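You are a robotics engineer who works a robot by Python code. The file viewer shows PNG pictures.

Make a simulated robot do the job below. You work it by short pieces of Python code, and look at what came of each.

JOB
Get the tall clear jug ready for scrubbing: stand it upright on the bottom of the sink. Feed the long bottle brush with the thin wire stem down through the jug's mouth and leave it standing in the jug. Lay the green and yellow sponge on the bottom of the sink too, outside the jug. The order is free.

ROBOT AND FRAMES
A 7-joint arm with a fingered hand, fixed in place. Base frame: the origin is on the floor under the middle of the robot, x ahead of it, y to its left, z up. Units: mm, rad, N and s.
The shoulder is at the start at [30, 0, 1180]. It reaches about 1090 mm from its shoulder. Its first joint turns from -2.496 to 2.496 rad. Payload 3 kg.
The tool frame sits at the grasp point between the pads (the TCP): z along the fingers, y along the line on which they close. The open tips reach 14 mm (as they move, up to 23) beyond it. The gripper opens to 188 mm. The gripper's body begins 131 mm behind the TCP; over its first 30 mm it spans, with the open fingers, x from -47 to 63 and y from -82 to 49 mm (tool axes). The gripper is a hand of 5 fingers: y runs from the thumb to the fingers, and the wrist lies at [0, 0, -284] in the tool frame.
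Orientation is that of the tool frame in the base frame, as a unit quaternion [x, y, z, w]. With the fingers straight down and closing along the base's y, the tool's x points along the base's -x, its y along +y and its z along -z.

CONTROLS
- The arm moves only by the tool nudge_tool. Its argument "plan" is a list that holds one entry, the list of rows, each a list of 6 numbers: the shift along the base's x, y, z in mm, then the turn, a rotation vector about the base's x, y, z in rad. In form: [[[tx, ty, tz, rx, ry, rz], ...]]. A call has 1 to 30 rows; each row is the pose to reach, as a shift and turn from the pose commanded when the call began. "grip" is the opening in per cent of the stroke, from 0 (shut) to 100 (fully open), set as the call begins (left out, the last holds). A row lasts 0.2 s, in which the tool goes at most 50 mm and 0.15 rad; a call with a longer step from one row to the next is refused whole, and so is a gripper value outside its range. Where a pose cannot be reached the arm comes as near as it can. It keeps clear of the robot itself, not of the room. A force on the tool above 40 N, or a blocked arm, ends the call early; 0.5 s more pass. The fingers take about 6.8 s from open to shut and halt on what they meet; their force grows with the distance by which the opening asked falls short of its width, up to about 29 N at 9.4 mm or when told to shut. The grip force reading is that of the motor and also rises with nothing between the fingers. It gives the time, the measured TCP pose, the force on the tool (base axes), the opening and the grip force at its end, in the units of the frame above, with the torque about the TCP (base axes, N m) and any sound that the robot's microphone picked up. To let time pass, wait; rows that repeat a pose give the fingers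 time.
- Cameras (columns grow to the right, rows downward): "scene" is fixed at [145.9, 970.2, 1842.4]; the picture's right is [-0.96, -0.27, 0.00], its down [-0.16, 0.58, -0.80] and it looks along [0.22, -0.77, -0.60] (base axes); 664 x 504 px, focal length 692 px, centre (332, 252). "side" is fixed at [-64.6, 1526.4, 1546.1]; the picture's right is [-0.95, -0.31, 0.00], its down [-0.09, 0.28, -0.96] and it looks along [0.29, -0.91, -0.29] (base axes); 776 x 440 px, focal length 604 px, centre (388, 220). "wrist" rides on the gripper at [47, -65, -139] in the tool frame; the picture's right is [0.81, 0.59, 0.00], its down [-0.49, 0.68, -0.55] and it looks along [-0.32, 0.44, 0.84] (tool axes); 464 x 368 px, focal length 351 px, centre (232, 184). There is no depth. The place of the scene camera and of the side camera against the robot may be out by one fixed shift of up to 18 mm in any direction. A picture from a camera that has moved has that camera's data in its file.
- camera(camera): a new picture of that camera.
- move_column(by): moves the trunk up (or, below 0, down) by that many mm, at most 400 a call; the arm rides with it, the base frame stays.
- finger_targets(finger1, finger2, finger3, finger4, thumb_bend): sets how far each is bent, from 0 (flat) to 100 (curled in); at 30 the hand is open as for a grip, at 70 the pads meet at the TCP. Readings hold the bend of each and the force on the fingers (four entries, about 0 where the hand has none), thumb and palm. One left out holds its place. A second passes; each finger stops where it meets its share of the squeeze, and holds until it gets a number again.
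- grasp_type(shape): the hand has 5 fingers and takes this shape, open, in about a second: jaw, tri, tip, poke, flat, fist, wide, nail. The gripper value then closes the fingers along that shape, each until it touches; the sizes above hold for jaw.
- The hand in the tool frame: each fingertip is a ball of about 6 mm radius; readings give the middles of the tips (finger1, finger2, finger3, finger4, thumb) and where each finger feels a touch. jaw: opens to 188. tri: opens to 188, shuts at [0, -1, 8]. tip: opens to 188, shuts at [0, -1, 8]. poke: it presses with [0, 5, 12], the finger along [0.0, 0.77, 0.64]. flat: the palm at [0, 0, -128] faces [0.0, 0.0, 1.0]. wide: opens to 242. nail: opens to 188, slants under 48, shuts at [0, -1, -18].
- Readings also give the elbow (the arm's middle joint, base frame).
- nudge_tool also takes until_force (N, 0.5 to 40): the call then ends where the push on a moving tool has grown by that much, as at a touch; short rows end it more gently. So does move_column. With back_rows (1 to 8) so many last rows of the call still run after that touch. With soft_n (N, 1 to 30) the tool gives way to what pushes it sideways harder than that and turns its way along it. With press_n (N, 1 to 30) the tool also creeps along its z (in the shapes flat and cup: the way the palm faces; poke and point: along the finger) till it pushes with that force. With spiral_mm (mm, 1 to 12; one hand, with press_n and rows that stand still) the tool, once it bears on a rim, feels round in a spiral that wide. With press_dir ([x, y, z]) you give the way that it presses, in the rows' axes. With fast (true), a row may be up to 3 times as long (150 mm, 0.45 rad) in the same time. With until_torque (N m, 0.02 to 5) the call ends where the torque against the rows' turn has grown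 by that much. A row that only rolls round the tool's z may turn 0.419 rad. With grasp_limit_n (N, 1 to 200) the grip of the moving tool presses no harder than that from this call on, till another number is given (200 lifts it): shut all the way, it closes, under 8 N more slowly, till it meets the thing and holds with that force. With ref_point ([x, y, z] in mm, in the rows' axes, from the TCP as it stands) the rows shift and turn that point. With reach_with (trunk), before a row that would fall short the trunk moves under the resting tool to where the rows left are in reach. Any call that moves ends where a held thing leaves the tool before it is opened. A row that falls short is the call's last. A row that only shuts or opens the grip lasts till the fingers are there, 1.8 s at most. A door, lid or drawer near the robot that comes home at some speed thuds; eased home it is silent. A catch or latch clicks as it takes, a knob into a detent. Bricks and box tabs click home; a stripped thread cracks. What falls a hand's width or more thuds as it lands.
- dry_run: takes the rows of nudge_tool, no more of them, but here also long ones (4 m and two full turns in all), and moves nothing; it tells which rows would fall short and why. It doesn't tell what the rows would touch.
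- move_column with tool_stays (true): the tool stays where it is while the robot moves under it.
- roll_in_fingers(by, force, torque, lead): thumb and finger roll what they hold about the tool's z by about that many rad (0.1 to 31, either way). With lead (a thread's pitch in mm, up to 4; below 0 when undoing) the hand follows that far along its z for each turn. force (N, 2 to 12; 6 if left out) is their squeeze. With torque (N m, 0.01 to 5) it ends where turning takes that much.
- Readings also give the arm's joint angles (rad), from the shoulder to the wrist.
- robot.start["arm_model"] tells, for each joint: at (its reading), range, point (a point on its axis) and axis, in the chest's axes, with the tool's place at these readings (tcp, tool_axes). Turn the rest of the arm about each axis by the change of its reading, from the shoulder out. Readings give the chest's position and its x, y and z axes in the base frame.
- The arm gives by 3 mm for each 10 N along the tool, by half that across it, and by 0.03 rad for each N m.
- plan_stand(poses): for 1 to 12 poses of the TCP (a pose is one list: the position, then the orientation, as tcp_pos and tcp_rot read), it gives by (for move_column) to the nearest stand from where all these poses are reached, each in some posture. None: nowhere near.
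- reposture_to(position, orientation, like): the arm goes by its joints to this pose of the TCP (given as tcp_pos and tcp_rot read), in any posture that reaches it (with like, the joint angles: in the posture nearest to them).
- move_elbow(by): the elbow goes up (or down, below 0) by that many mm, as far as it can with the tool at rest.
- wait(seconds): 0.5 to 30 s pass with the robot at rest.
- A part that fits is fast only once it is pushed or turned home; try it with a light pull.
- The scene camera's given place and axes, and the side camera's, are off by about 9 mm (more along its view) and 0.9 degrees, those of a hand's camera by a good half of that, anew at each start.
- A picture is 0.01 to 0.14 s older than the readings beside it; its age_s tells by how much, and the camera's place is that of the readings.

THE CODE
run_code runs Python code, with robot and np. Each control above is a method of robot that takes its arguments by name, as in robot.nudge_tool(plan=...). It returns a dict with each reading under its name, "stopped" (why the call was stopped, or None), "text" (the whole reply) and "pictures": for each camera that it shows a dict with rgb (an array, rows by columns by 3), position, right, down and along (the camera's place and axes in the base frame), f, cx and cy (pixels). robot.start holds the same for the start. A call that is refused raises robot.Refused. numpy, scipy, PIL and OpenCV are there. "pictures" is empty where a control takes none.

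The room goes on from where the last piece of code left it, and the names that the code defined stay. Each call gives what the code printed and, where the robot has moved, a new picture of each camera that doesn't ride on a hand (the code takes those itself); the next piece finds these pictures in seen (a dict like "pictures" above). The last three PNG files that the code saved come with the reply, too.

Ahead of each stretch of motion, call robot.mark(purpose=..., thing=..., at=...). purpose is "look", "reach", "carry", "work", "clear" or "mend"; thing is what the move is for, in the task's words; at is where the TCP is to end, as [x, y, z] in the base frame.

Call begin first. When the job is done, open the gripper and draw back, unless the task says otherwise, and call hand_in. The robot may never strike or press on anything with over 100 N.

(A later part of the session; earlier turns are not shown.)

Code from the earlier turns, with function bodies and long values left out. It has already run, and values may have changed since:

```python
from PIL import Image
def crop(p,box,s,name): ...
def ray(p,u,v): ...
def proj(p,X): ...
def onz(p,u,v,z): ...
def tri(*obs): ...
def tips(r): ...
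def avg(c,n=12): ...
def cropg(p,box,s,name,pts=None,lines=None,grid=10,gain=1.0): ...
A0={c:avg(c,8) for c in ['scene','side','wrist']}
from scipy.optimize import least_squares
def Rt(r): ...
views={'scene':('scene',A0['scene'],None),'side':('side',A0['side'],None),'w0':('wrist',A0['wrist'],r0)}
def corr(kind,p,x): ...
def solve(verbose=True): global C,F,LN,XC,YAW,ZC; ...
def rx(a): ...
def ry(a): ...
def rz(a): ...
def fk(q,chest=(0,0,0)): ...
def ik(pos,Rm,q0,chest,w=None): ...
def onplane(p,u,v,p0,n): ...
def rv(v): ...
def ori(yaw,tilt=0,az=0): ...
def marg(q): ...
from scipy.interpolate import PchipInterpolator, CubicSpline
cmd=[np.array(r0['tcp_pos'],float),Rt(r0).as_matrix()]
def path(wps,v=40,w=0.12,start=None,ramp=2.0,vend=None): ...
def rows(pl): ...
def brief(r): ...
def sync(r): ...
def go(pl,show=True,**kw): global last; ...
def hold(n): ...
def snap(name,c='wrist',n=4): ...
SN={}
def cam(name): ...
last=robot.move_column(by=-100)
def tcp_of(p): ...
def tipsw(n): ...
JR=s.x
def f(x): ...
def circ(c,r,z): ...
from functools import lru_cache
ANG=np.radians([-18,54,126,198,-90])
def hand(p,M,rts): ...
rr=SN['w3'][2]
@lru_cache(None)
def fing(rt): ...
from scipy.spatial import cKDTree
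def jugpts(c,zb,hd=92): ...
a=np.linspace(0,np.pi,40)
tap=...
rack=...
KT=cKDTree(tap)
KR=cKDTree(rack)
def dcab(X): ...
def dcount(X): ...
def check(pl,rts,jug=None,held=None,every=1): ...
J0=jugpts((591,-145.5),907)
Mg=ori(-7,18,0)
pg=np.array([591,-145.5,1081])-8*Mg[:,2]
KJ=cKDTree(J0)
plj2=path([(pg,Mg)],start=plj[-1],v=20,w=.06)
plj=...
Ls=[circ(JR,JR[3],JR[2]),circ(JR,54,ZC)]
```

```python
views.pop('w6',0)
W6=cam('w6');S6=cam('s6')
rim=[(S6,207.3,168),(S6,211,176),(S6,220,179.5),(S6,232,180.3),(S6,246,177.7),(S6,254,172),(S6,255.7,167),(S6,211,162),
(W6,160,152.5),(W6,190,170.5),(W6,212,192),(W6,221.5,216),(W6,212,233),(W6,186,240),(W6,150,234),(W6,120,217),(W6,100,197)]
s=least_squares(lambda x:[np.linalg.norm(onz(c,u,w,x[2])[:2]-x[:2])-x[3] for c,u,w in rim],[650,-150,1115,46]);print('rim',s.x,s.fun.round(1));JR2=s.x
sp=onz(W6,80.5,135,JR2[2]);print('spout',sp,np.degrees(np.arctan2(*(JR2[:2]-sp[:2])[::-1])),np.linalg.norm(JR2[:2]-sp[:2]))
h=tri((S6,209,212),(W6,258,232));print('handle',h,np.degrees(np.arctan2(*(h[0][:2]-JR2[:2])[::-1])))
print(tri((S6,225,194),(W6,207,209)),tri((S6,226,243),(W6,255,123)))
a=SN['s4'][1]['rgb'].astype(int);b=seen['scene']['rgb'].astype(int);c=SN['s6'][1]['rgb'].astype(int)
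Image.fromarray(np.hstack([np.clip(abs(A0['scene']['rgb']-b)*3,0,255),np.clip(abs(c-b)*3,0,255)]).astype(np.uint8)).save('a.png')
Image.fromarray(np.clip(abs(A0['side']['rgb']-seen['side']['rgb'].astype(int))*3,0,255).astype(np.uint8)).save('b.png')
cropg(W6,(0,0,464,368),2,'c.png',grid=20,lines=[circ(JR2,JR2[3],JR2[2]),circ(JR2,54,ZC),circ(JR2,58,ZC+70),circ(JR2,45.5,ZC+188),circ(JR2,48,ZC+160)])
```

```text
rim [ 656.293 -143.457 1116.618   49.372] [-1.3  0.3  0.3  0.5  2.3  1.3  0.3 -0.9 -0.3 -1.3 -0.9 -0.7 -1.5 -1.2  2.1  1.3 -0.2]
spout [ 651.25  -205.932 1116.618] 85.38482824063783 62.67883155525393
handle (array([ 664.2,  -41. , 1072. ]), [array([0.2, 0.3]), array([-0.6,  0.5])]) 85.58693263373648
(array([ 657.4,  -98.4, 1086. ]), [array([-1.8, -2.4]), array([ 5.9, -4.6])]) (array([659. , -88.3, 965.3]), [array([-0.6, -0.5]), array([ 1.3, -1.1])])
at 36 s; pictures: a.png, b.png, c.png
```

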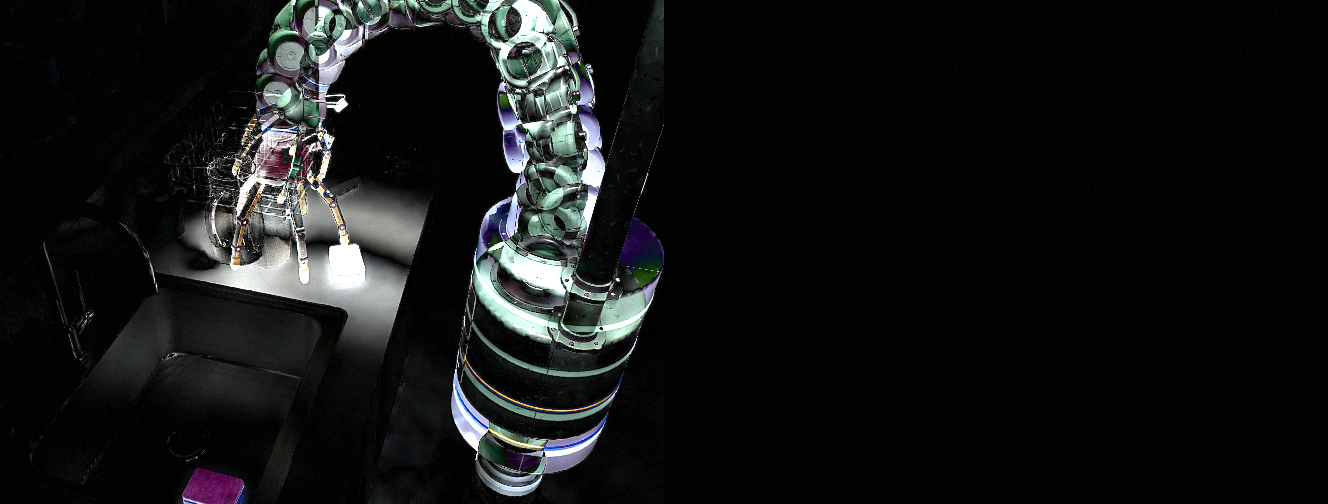

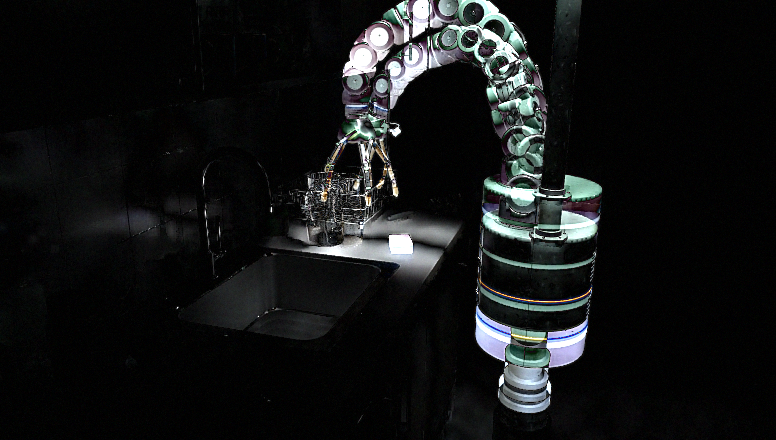

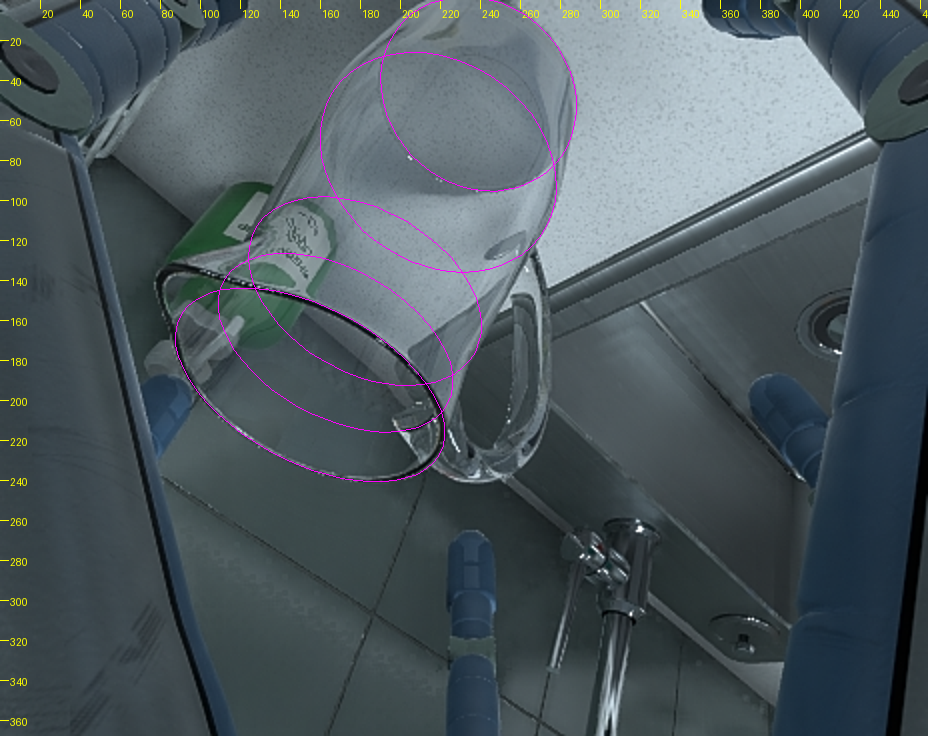

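```python
def edge(p,u,v0,sgn,w=4):
    g=p['rgb'].astype(float).mean(2)[:,u];d=sgn*np.diff(g);k=v0-w+np.argmax(d[v0-w:v0+w]);a,b,c=d[k-1:k+2];return (u+.5,k+1+0.5*(a-c)/(a-2*b+c))
D6=cam('d6')
obs=[(S6,*edge(S6,u,int(283-u*0.975),-1,6)) for u in (10,60,120,180,230)]+[(D6,*edge(D6,u,int(133-u*0.163),-1)) for u in (20,100,220,260,300,335,360)]
print([o[1:] for o in obs])
ey=np.array([-np.sin(YAW),np.cos(YAW),0])
def f(x):
    out=[]
    for c,u,v in obs:
        o,d=ray(c,u,v);N=np.cross(np.array([x[0],0,x[1]])-o,ey);out.append(d@N/np.linalg.norm(N)*c['f'])
    return out
s=least_squares(f,[565,1414]);print(s.x,s.fun.round(1))
J1=jugpts(JR2[:2],907,85.5);KJ=cKDTree(J1)
for th,zt in [(24,1078),(26,1080),(28,1080),(30,1080),(26,1072)]:
    Mg=ori(-12,th,0);pg=np.array([*JR2[:2],zt])-8*Mg[:,2]
    print(th,zt);check([(pg,Mg),(pg+[-10,0,12],Mg)],87,J1)
    for i in range(5):
        for rt in range(75,40,-1):
            H=hand(pg,Mg,rt)[i];d=KJ.query(H)[0]-np.where(np.arange(30)>25,6,7)
            if d.min()<0.3: print('   f',i,rt,d.argmin(),H[d.argmin()].round(0),'tipgap',d[-1].round(1),end=';');break
    print()
```

```text
[(10.5, np.float64(274.18595041322317)), (60.5, np.float64(225.70384615384614)), (120.5, np.float64(167.27627118644068)), (180.5, np.float64(108.97575757575757)), (230.5, np.float64(60.31549815498155)), (20.5, np.float64(130.01363636363635)), (100.5, np.float64(116.90196078431373)), (220.5, np.float64(97.97592592592592)), (260.5, np.float64(91.06458055925432)), (300.5, np.float64(84.40118577075098)), (335.5, np.float64(78.79967426710098)), (360.5, np.float64(73.9538043478261))]
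[ 567.158 1417.655] [ 0.4  0.1 -0.  -0.3 -0.5  1.   0.7 -0.6 -0.5 -0.6 -0.9 -0.3]
24 1078
0 [ 653. -143. 1085.] q[ 0.06  0.23  0.18  0.29 -0.18  0.29 -1.63] e0 cab13 cnt125 tap293 rack27 jug21
1 [ 643. -143. 1097.] q[ 0.07  0.22  0.18  0.3  -0.19  0.29 -1.63] e0 cab12 cnt137 tap293 rack37 jug17
   f 0 60 29 [ 602. -150. 1054.] tipgap -0.6;   f 1 54 29 [ 636.  -94. 1069.] tipgap -0.4;   f 2 54 25 [ 692. -103. 1108.] tipgap -0.0;   f 3 58 24 [ 701. -176. 1116.] tipgap 2.3;   f 4 53 29 [ 646. -195. 1074.] tipgap -0.4;
26 1080
0 [ 653. -143. 1087.] q[ 0.07  0.22  0.19  0.31 -0.2   0.26 -1.63] e0 cab22 cnt125 tap293 rack28 jug20
1 [ 643. -143. 1099.] q[ 0.08  0.2   0.19  0.32 -0.21  0.27 -1.62] e0 cab21 cnt137 tap293 rack38 jug17
   f 0 62 29 [ 601. -150. 1053.] tipgap 0.3;   f 1 54 29 [ 637.  -94. 1070.] tipgap -0.3;   f 2 56 25 [ 692. -102. 1112.] tipgap 0.9;   f 3 60 25 [ 702. -176. 1117.] tipgap 2.8;   f 4 53 29 [ 646. -195. 1075.] tipgap -0.3;
28 1080
0 [ 653. -143. 1087.] q[ 0.07  0.21  0.2   0.33 -0.22  0.24 -1.63] e0 cab32 cnt122 tap293 rack28 jug18
1 [ 643. -143. 1099.] q[ 0.09  0.19  0.2   0.34 -0.23  0.24 -1.62] e0 cab32 cnt134 tap293 rack38 jug17
   f 0 63 29 [ 601. -150. 1051.] tipgap -0.1;   f 1 54 29 [ 637.  -94. 1070.] tipgap -0.5;   f 2 57 25 [ 692. -101. 1114.] tipgap 1.1;   f 3 61 25 [ 701. -177. 1119.] tipgap 2.7;   f 4 53 29 [ 647. -195. 1075.] tipgap -0.3;
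30 1080
0 [ 652. -143. 1087.] q[ 0.08  0.2   0.21  0.35 -0.24  0.21 -1.62] e0 cab42 cnt119 tap293 rack27 jug16
1 [ 642. -143. 1099.] q[ 0.1   0.19  0.21  0.35 -0.25  0.21 -1.61] e0 cab42 cnt131 tap293 rack37 jug17
   f 0 65 29 [ 600. -150. 1048.] tipgap 0.3;   f 1 55 29 [ 637.  -93. 1069.] tipgap 0.2;   f 2 59 25 [ 691. -100. 1116.] tipgap 2.2;   f 3 61 25 [ 700. -177. 1121.] tipgap 1.6;   f 4 53 29 [ 647. -195. 1074.] tipgap -0.3;
26 1072
0 [ 653. -143. 1079.] q[ 0.07  0.22  0.2   0.31 -0.2   0.26 -1.63] e0 cab26 cnt117 tap293 rack22 jug19
1 [ 643. -143. 1091.] q[ 0.08  0.21  0.19  0.32 -0.21  0.26 -1.62] e0 cab26 cnt129 tap293 rack31 jug15
   f 0 63 29 [ 600. -150. 1045.] tipgap 0.2;   f 1 55 29 [ 636.  -93. 1062.] tipgap -0.1;   f 2 55 29 [ 693. -107. 1090.] tipgap 0.1;   f 3 59 23 [ 700. -177. 1116.] tipgap 3.1;   f 4 54 29 [ 646. -196. 1067.] tipgap -0.1;
at 36 s; pictures: none, as the robot has not moved
```

```python
Mg=ori(-12,27,0);pg=np.array([*JR2[:2],1078])-8*Mg[:,2]-[1,0,0]
pl=path([((622,-144,1115),ori(-11,28,0)),(pg,Mg)],v=22,w=.06)
check(pl,87,J1)
print(robot.dry_run(plan=[rows(pl)])['text'])
robot.mark(purpose='reach',thing='tall clear jug',at=pg.round().tolist())
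go(pl)
snap('w7');snap('s7','scene');snap('d7','side');views.pop('w7')
Ls=[circ(JR2,JR2[3],JR2[2]),circ(JR2,54,ZC)]
cropg(cam('w7'),(0,0,464,368),2,'a.png',grid=20,pts=tipsw('w7'),lines=Ls)
cropg(cam('s7'),(170,60,350,280),5,'b.png',pts=tips(last),lines=Ls)
cropg(cam('d7'),(270,30,430,260),5,'c.png',pts=tips(last),lines=Ls)
```

```text
0 [ 570. -145. 1134.] q[ 0.14  0.13  0.19  0.38 -0.29  0.28 -1.66] e0 cab57 cnt175 tap311 rack73 jug31
1 [ 585. -145. 1131.] q[ 0.14  0.14  0.2   0.37 -0.28  0.26 -1.64] e0 cab52 cnt169 tap307 rack69 jug28
2 [ 604. -144. 1124.] q[ 0.13  0.15  0.2   0.37 -0.27  0.25 -1.63] e0 cab46 cnt160 tap301 rack62 jug23
3 [ 621. -144. 1115.] q[ 0.11  0.17  0.2   0.36 -0.26  0.24 -1.62] e0 cab38 cnt150 tap297 rack53 jug18
4 [ 637. -144. 1103.] q[ 0.09  0.19  0.2   0.34 -0.24  0.24 -1.62] e0 cab32 cnt138 tap294 rack42 jug16
5 [ 647. -144. 1091.] q[ 0.08  0.2   0.2   0.33 -0.22  0.25 -1.62] e0 cab30 cnt127 tap293 rack31 jug18
6 [ 652. -143. 1085.] q[ 0.07  0.21  0.2   0.32 -0.22  0.25 -1.63] e0 cab29 cnt121 tap293 rack26 jug20
every row is in reach
fingertips at the last pose, as now bent (base frame): [[579.0, -153.0, 1040.0], [625.0, -64.0, 1063.0], [713.0, -85.0, 1108.0], [724.0, -186.0, 1113.0], [640.0, -228.0, 1072.0]]
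clock: 38.0
tcp_pos: [653.0, -143.3, 1085.2]
tcp_rot: [0.1, 0.967, 0.025, 0.233]
ft_force: [0.2, -0.6, 0.0]
ft_torque: [0.01, 0.01, -0.03]
gripper_width: 157.4
gripper_force: 0.0
shape: jaw
bend: [36.0, 36.0, 36.0, 36.0, 37.0]
finger forces: [0.1, 0.0, 0.1, 0.0, 0.0, 0.1]
fingertips: [[82.9, -27.3, 7.0], [50.9, 69.8, 8.1], [-50.5, 69.9, 8.4], [-82.9, -26.6, 8.4], [0.1, -86.8, 6.6]]
joint angles: [0.061, 0.213, 0.209, 0.321, -0.229, 0.246, -1.625]
elbow: [326.5, -112.5, 1460.6]
joints allow a turn about the tool's z of: [4.887, -1.396]
trunk travel left (down, up): [-188.0, 302.0]
chest position: [-0.3, 0.2, 1164.0]
chest axes: [[1.0, 0.0, 0.0], [0.0, 1.0, 0.0], [0.0, 0.0, 1.0]]
cmd [ 651.661 -143.457 1085.128]
at 38 s; pictures: scene, side, a.png, b.png, c.png
```

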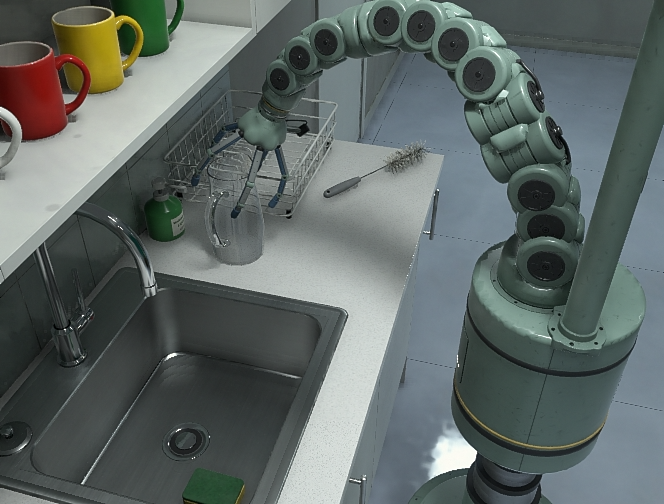

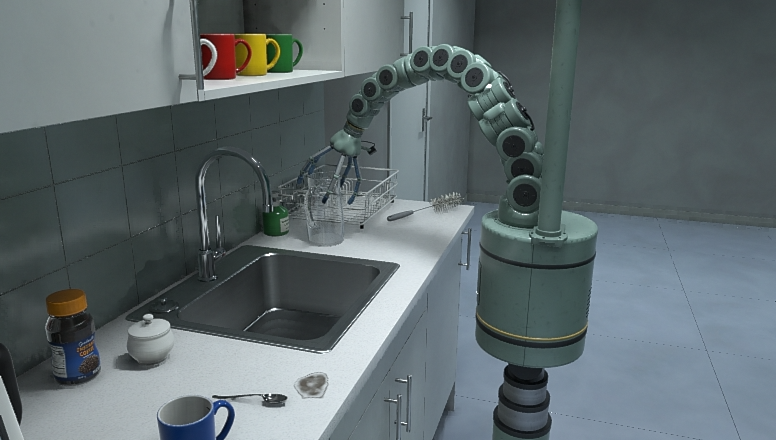

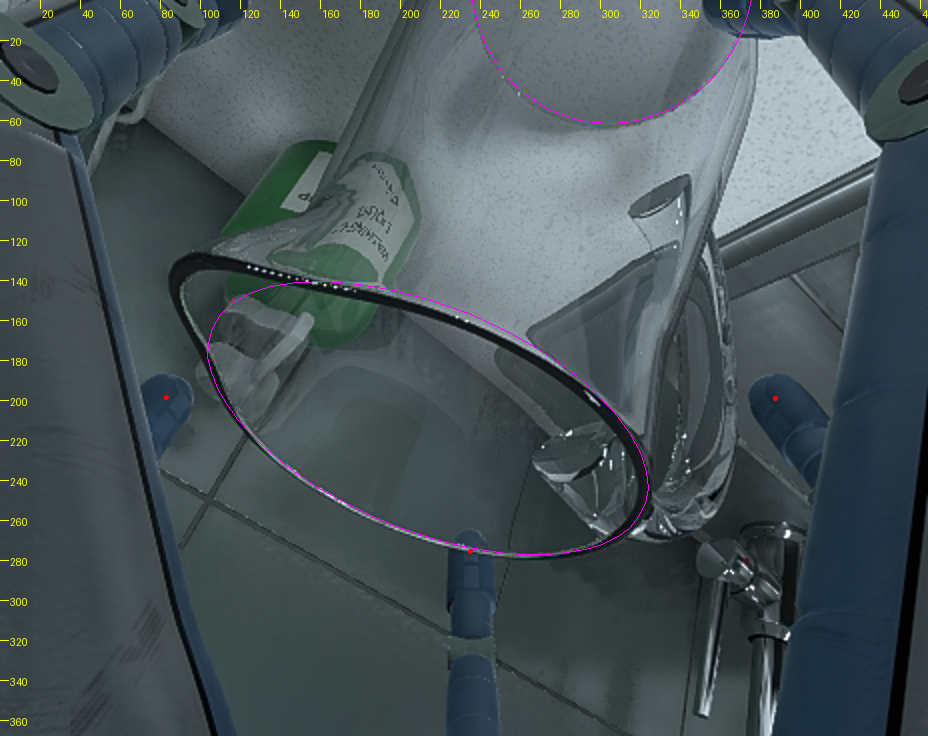

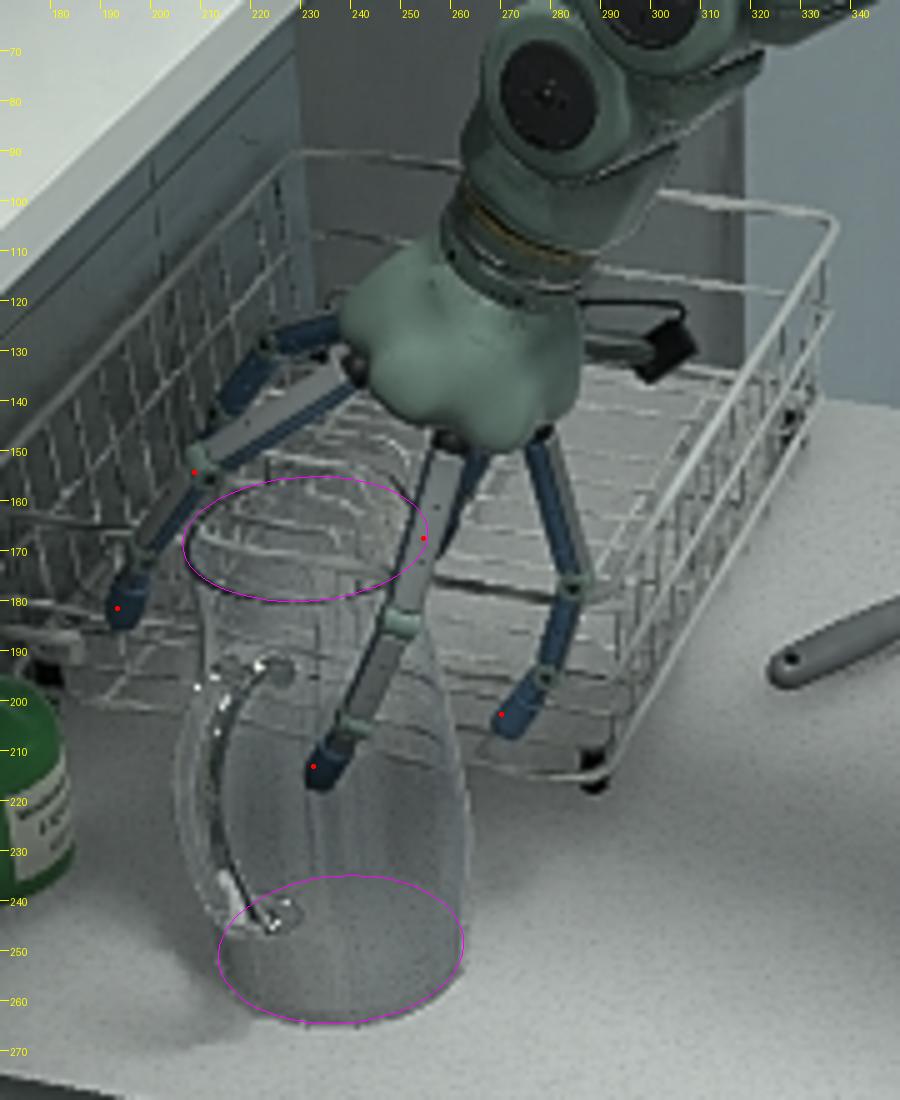

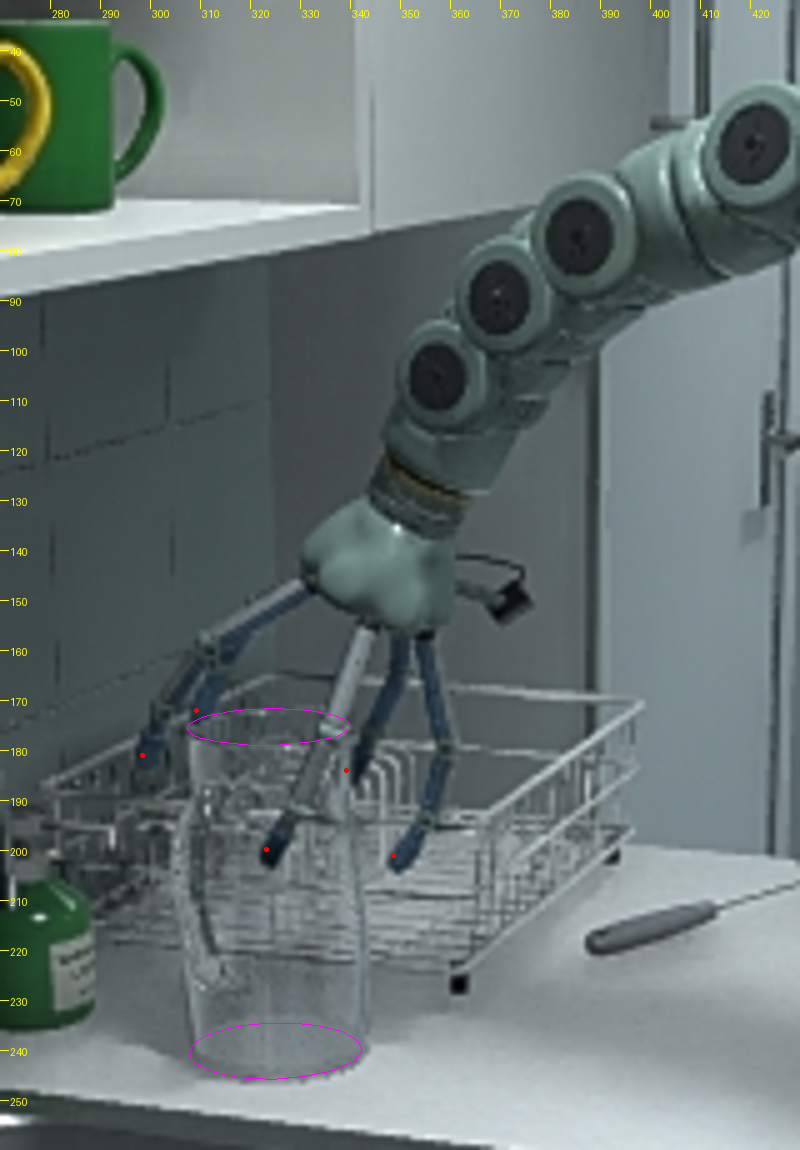

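```python
r=go(hold(1),grip=0,grasp_limit_n=22)
snap('w8');snap('s8','scene');snap('d8','side');views.pop('w8')
cropg(cam('w8'),(0,0,464,368),2,'a.png',grid=20,pts=tipsw('w8'),lines=Ls)
cropg(cam('s8'),(170,110,310,280),6,'b.png',pts=tips(last),lines=Ls)
cropg(cam('d8'),(280,120,400,260),7,'c.png',pts=tips(last),lines=Ls)
```

```text
clock: 41.4
tcp_pos: [651.0, -143.2, 1085.3]
tcp_rot: [0.101, 0.968, 0.024, 0.229]
ft_force: [0.3, -0.8, -0.3]
mean force: [-0.04, 0.04, 0.26]
ft_torque: [0.0, 0.44, 0.01]
gripper_width: 93.6
gripper_force: 22.1
shape: jaw
bend: [48.0, 50.0, 49.0, 49.0, 51.0]
finger forces: [15.1, 17.9, 17.9, 17.8, 18.1, 0.1]
fingertips: [[54.9, -18.1, 6.8], [31.3, 42.7, 6.0], [-33.0, 46.5, 7.1], [-51.9, -16.8, 7.1], [0.0, -50.4, 6.8]]
touch: [[53.3, -16.3, 9.0], [30.2, 41.1, 8.0], [-31.9, 42.9, 5.3], [-50.8, -16.3, 7.0], [-0.2, -47.2, 7.9]]
joint angles: [0.059, 0.215, 0.208, 0.318, -0.229, 0.251, -1.623]
elbow: [325.6, -111.5, 1459.3]
joints allow a turn about the tool's z of: [4.887, -1.396]
trunk travel left (down, up): [-188.0, 302.0]
chest position: [-0.3, 0.2, 1164.0]
chest axes: [[1.0, 0.0, 0.0], [0.0, 1.0, 0.0], [0.0, 0.0, 1.0]]
cmd [ 651.661 -143.457 1085.128]
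at 41 s; pictures: scene, side, a.png, b.png, c.png
```

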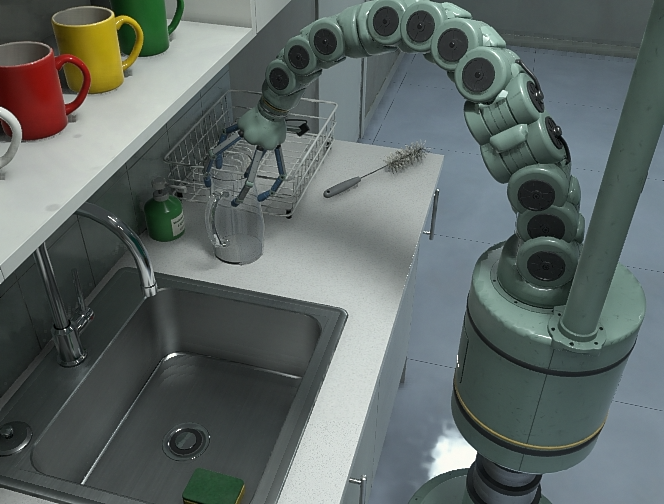

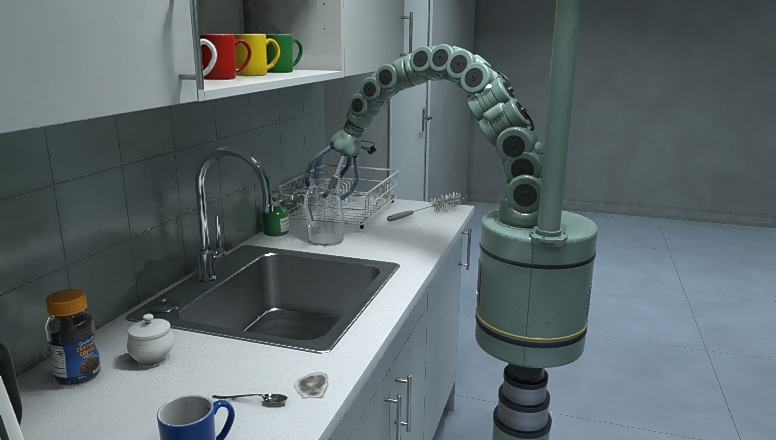

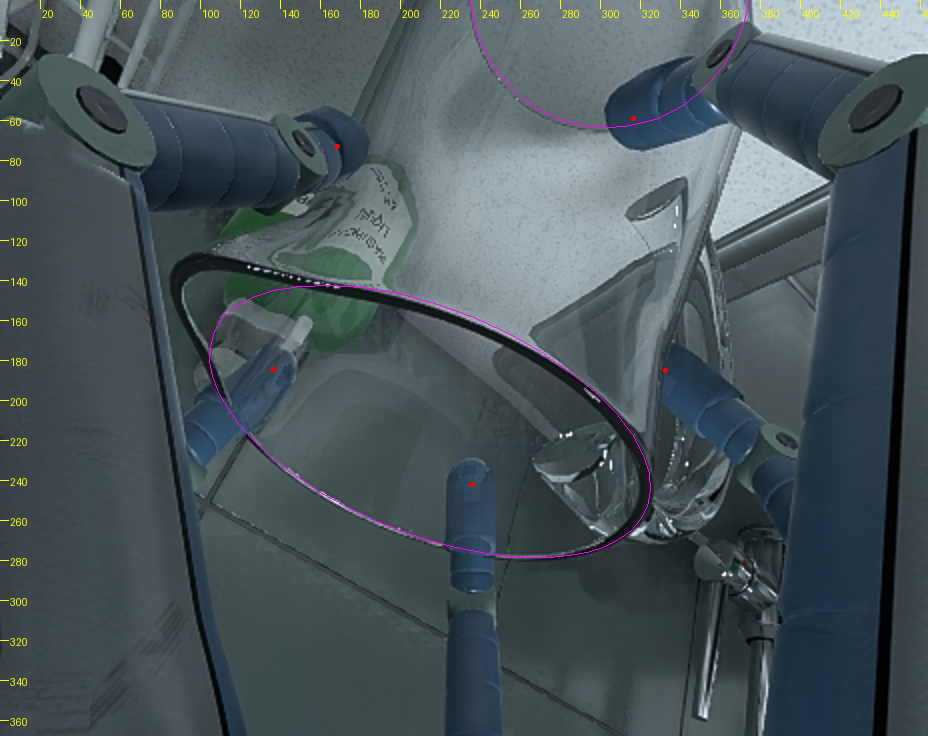

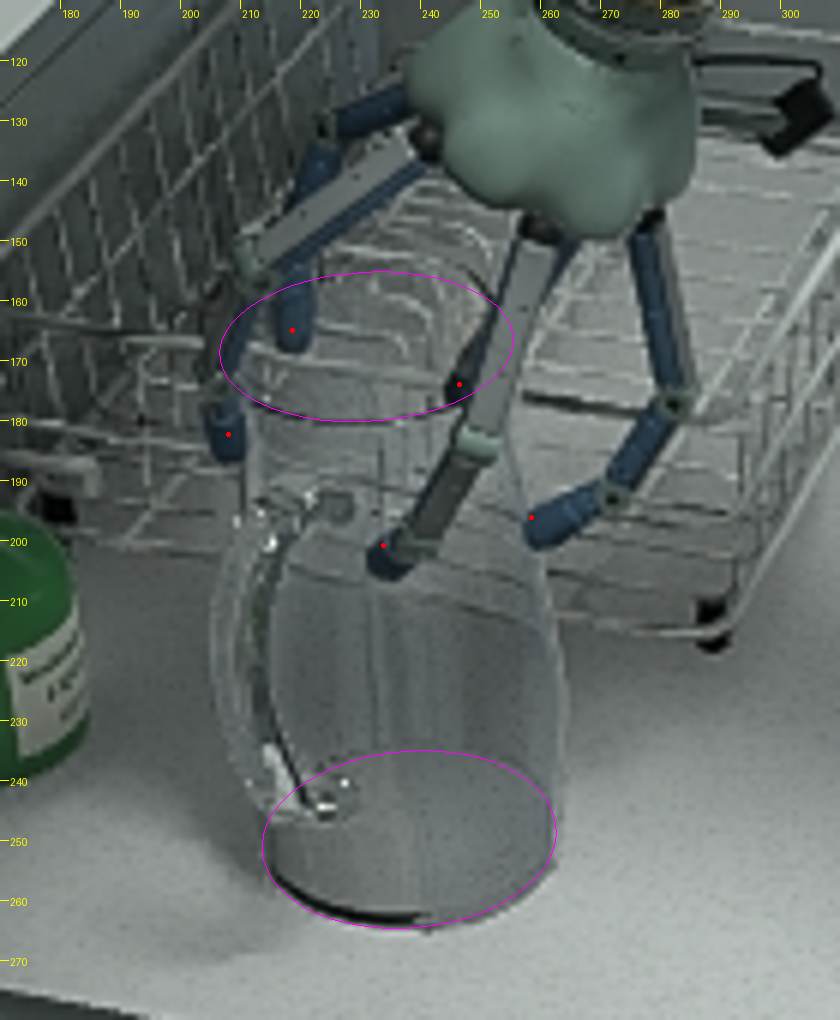

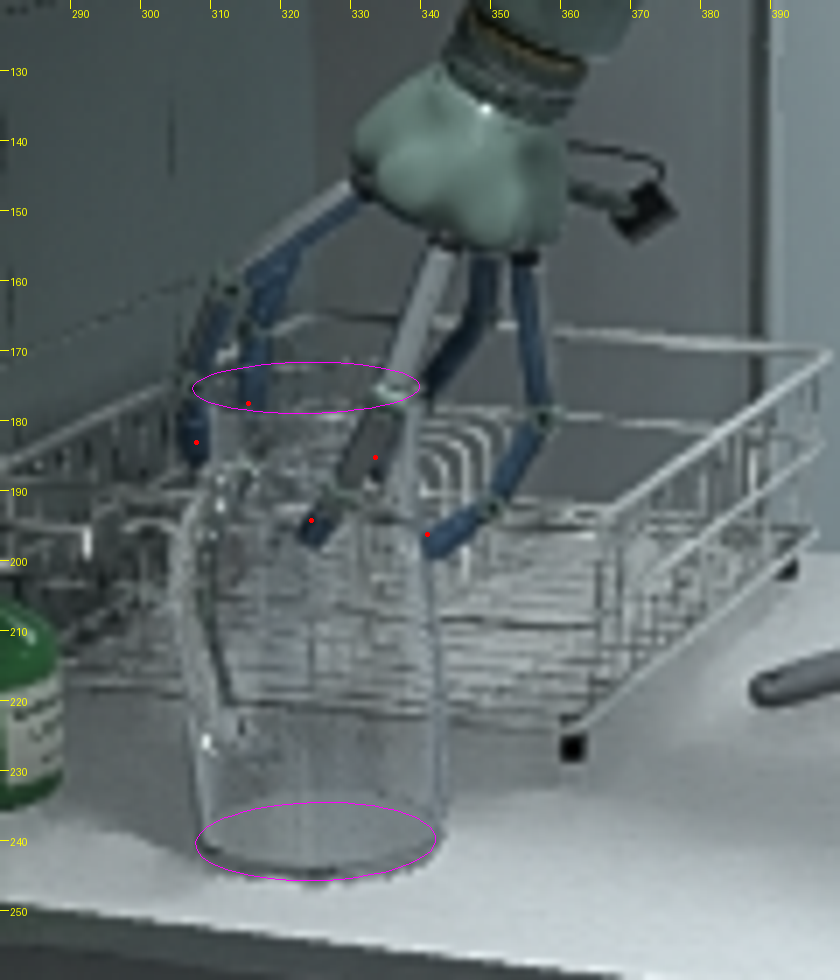

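```python
S4=cam('s4');D4=cam('d4')
for z in (914,916,918): print(z,onz(S4,323.8,196,z),onz(D4,387,219.2,z))
for z in (921,924,927): print(z,onz(S4,360.3,178.2,z),onz(D4,413.2,211.7,z))
for z in (932,936,940): print(z,onz(S4,424,148,z),onz(D4,460,198.7,z))
print('rack top',[onz(S4,*uv,1042).round(0) for uv in [(294,175),(315,139.5),(337,105)]],[onz(D4,*uv,1042).round(0) for uv in [(371,190),(398,171)]])
print('rack bot',[onz(S4,*uv,922).round(0) for uv in [(294,210),(315,172),(334,139.5)]],[onz(D4,*uv,922).round(0) for uv in [(366,222),(394,198.5)]])
print('rack mid',[onz(S4,*uv,985).round(0) for uv in [(294,194),(315,157),(336,122.5)]])
Hj=(J1-cmd[0])@cmd[1]
PJ=np.array([535,135])
def tj(x,y,dz,yaw=0): 
    M=rz(np.radians(yaw))@Mg;return (np.array([x,y,907+dz])+rz(np.radians(yaw))@(pg-[*JR2[:2],907]),M)
plc=path([tj(648,-141,20),tj(590,-90,36,2),tj(540,90,32,8),tj(535,135,-30,10),tj(535,135,-150,10)],v=30,ramp=3)
check(plc,54,held=Hj)
print(robot.dry_run(plan=[rows(plc)])['text'])
```

```text
914 [ 532.37  -396.515  914.   ] [ 532.836 -400.727  914.   ]
916 [ 531.523 -393.547  916.   ] [ 530.886 -394.532  916.   ]
918 [ 530.676 -390.579  918.   ] [ 528.937 -388.336  918.   ]
921 [ 463.92  -492.202  921.   ] [ 464.825 -498.078  921.   ]
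924 [ 462.863 -487.404  924.   ] [ 462.199 -488.203  924.   ]
927 [ 461.806 -482.605  927.   ] [ 459.573 -478.328  927.   ]
932 [ 332.927 -674.512  932.   ] [ 332.571 -692.466  932.   ]
936 [ 332.077 -667.234  936.   ] [ 329.884 -677.77   936.   ]
940 [ 331.227 -659.956  940.   ] [ 327.196 -663.074  940.   ]
rack top [array([ 565., -269., 1042.]), array([ 567., -439., 1042.]), array([ 566., -635., 1042.])] [array([ 556., -297., 1042.]), array([ 555., -602., 1042.])]
rack bot [array([ 579., -306.,  922.]), array([ 582., -486.,  922.]), array([ 582., -667.,  922.])] [array([ 582., -321.,  922.]), array([ 582., -645.,  922.])]
rack mid [array([ 569., -280.,  985.]), array([ 572., -454.,  985.]), array([ 571., -647.,  985.])]
0 [ 649. -143. 1093.] q[ 0.06  0.21  0.21  0.32 -0.23  0.25 -1.62] e0 cab25 cnt144 tap303 rack58 | held cnt5 tap276 rack56 cab288 body436
1 [ 641. -140. 1107.] q[ 0.07  0.19  0.2   0.33 -0.24  0.26 -1.6 ] e0 cab23 cnt158 tap301 rack69 | held cnt19 tap270 rack57 cab274 body427
2 [ 620. -127. 1115.] q[ 0.08  0.17  0.19  0.36 -0.26  0.25 -1.56] e0 cab34 cnt166 tap293 rack84 | held cnt27 tap256 rack70 cab266 body405
3 [ 598. -107. 1120.] q[ 0.09  0.14  0.18  0.39 -0.27  0.23 -1.52] e0 cab51 cnt171 tap281 rack103 | held cnt32 tap236 rack89 cab261 body380
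4 [ 581.  -83. 1121.] q[ 0.08  0.11  0.16  0.42 -0.28  0.22 -1.48] e0 cab65 cnt172 tap262 rack124 | held cnt33 tap215 rack113 cab260 body359
5 [ 570.  -55. 1121.] q[ 0.05  0.1   0.14  0.44 -0.27  0.2  -1.43] e0 cab76 cnt172 tap237 rack147 | held cnt33 tap191 rack140 cab260 body344
6 [ 560.  -27. 1121.] q[ 0.01  0.09  0.12  0.46 -0.26  0.19 -1.38] e0 cab84 cnt172 tap211 rack172 | held cnt33 tap168 rack169 cab260 body333
7 [ 553.    2. 1120.] q[-0.04  0.08  0.1   0.47 -0.24  0.19 -1.33] e0 cab91 cnt171 tap184 rack197 | held cnt32 tap146 rack197 cab261 body324
8 [ 546.   31. 1120.] q[-0.09  0.07  0.08  0.48 -0.22  0.18 -1.28] e0 cab98 cnt171 tap158 rack224 | held cnt31 tap127 rack227 cab262 body318
9 [ 540.   60. 1119.] q[-0.15  0.07  0.06  0.48 -0.2   0.18 -1.23] e0 cab103 cnt171 tap133 rack251 | held cnt30 tap109 rack256 cab263 body315
10 [ 535.   90. 1117.] q[-0.22  0.07  0.04  0.49 -0.18  0.17 -1.18] e0 cab107 cnt175 tap109 rack278 | held cnt30 tap96 rack286 cab264 body314
11 [ 533.  114. 1100.] q[-0.26  0.08  0.02  0.49 -0.17  0.15 -1.14] e0 cab117 cnt167 tap91 rack296 | held cnt36 tap91 rack312 cab281 body316
12 [ 531.  129. 1075.] q[-0.29  0.1   0.    0.51 -0.16  0.12 -1.11] e0 cab130 cnt145 tap81 rack305 | held cnt47 tap93 rack326 cab306 body318
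13 [ 530.  134. 1046.] q[-0.29  0.11 -0.01  0.52 -0.16  0.09 -1.09] e0 cab145 cnt120 tap81 rack303 | held cnt50 tap95 rack326 cab335 body319
14 [ 530.  134. 1016.] q[-0.29  0.13 -0.02  0.53 -0.15  0.05 -1.08] e0 cab159 cnt96 tap87 rack299 | held cnt49 tap107 rack324 cab365 body319
15 [530. 134. 986.] q[-0.28  0.16 -0.04  0.54 -0.14  0.02 -1.06] e0 cab171 cnt72 tap95 rack298 | held cnt49 tap126 rack325 cab395 body319
16 [530. 134. 961.] q[-0.28  0.18 -0.05  0.54 -0.13 -0.01 -1.05] e0 cab180 cnt53 tap106 rack299 | held cnt46 tap144 rack328 cab420 body319
17 [530. 134. 944.] q[-0.28  0.19 -0.06  0.55 -0.12 -0.03 -1.05] e0 cab183 cnt43 tap115 rack302 | held cnt29 tap157 rack330 cab437 body319
18 [530. 134. 935.] q[-0.28  0.2  -0.06  0.55 -0.12 -0.04 -1.05] e0 cab185 cnt37 tap121 rack303 | held cnt20 tap164 rack331 cab446 body319
every row is in reach
fingertips at the last pose, as now bent (base frame): [[485.0, 120.0, 904.0], [507.0, 179.0, 920.0], [565.0, 179.0, 949.0], [582.0, 116.0, 952.0], [534.0, 85.0, 925.0]]
at 41 s; pictures: scene, side
```

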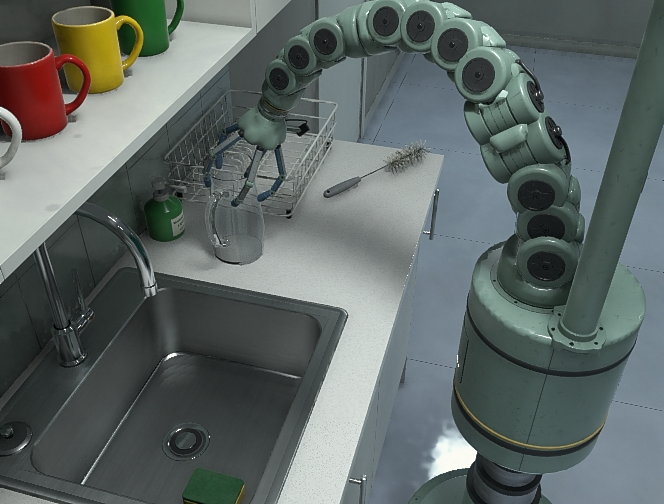

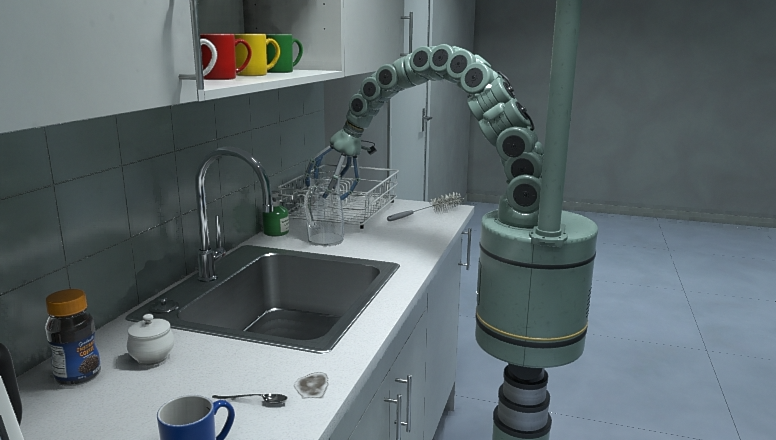

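```python
robot.mark(purpose='carry',thing='tall clear jug',at=[530,134,915])
pl=path([tj(650,-142,18),tj(625,-125,32)],v=22)
go(pl)
def jl(r):
    p=np.array(r['tcp_pos']);M=Rt(r).as_matrix();return [p+((L-pg)@Mg)@M.T for L in [circ(JR2,JR2[3],JR2[2]),circ(JR2,54,ZC)]]
snap('w9');snap('s9','scene');snap('d9','side');views.pop('w9');Ls=jl(last)
cropg(cam('w9'),(0,0,464,368),2,'a.png',grid=20,pts=tipsw('w9'),lines=Ls)
cropg(cam('s9'),(170,110,310,280),6,'b.png',pts=tips(last),lines=Ls)
cropg(cam('d9'),(280,120,400,260),7,'c.png',pts=tips(last),lines=Ls)
```

```text
clock: 42.9
tcp_pos: [622.7, -126.2, 1118.6]
tcp_rot: [0.101, 0.967, 0.023, 0.233]
ft_force: [-0.7, -0.1, -7.8]
ft_torque: [-0.1, 0.13, 0.03]
gripper_width: 92.1
gripper_force: 21.6
shape: jaw
bend: [49.0, 50.0, 49.0, 49.0, 51.0]
finger forces: [15.2, 18.0, 19.9, 18.3, 17.9, 0.0]
fingertips: [[52.9, -17.3, 7.2], [30.6, 41.7, 6.2], [-33.0, 46.5, 7.1], [-51.9, -16.8, 7.1], [0.0, -50.4, 6.8]]
touch: [[50.1, -16.2, 9.1], [29.6, 39.4, 7.7], [-32.2, 42.3, 6.0], [-50.0, -16.3, 6.6], [0.1, -47.1, 6.9]]
joint angles: [0.089, 0.164, 0.175, 0.356, -0.237, 0.248, -1.557]
elbow: [296.1, -97.7, 1494.0]
joints allow a turn about the tool's z of: [5.061, -1.571]
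trunk travel left (down, up): [-188.0, 302.0]
chest position: [0.1, 0.1, 1164.0]
chest axes: [[1.0, 0.0, -0.0004], [0.0, 1.0, 0.0001], [0.0004, -0.0001, 1.0]]
cmd [ 620.368 -125.    1117.128]
at 43 s; pictures: scene, side, a.png, b.png, c.png
```

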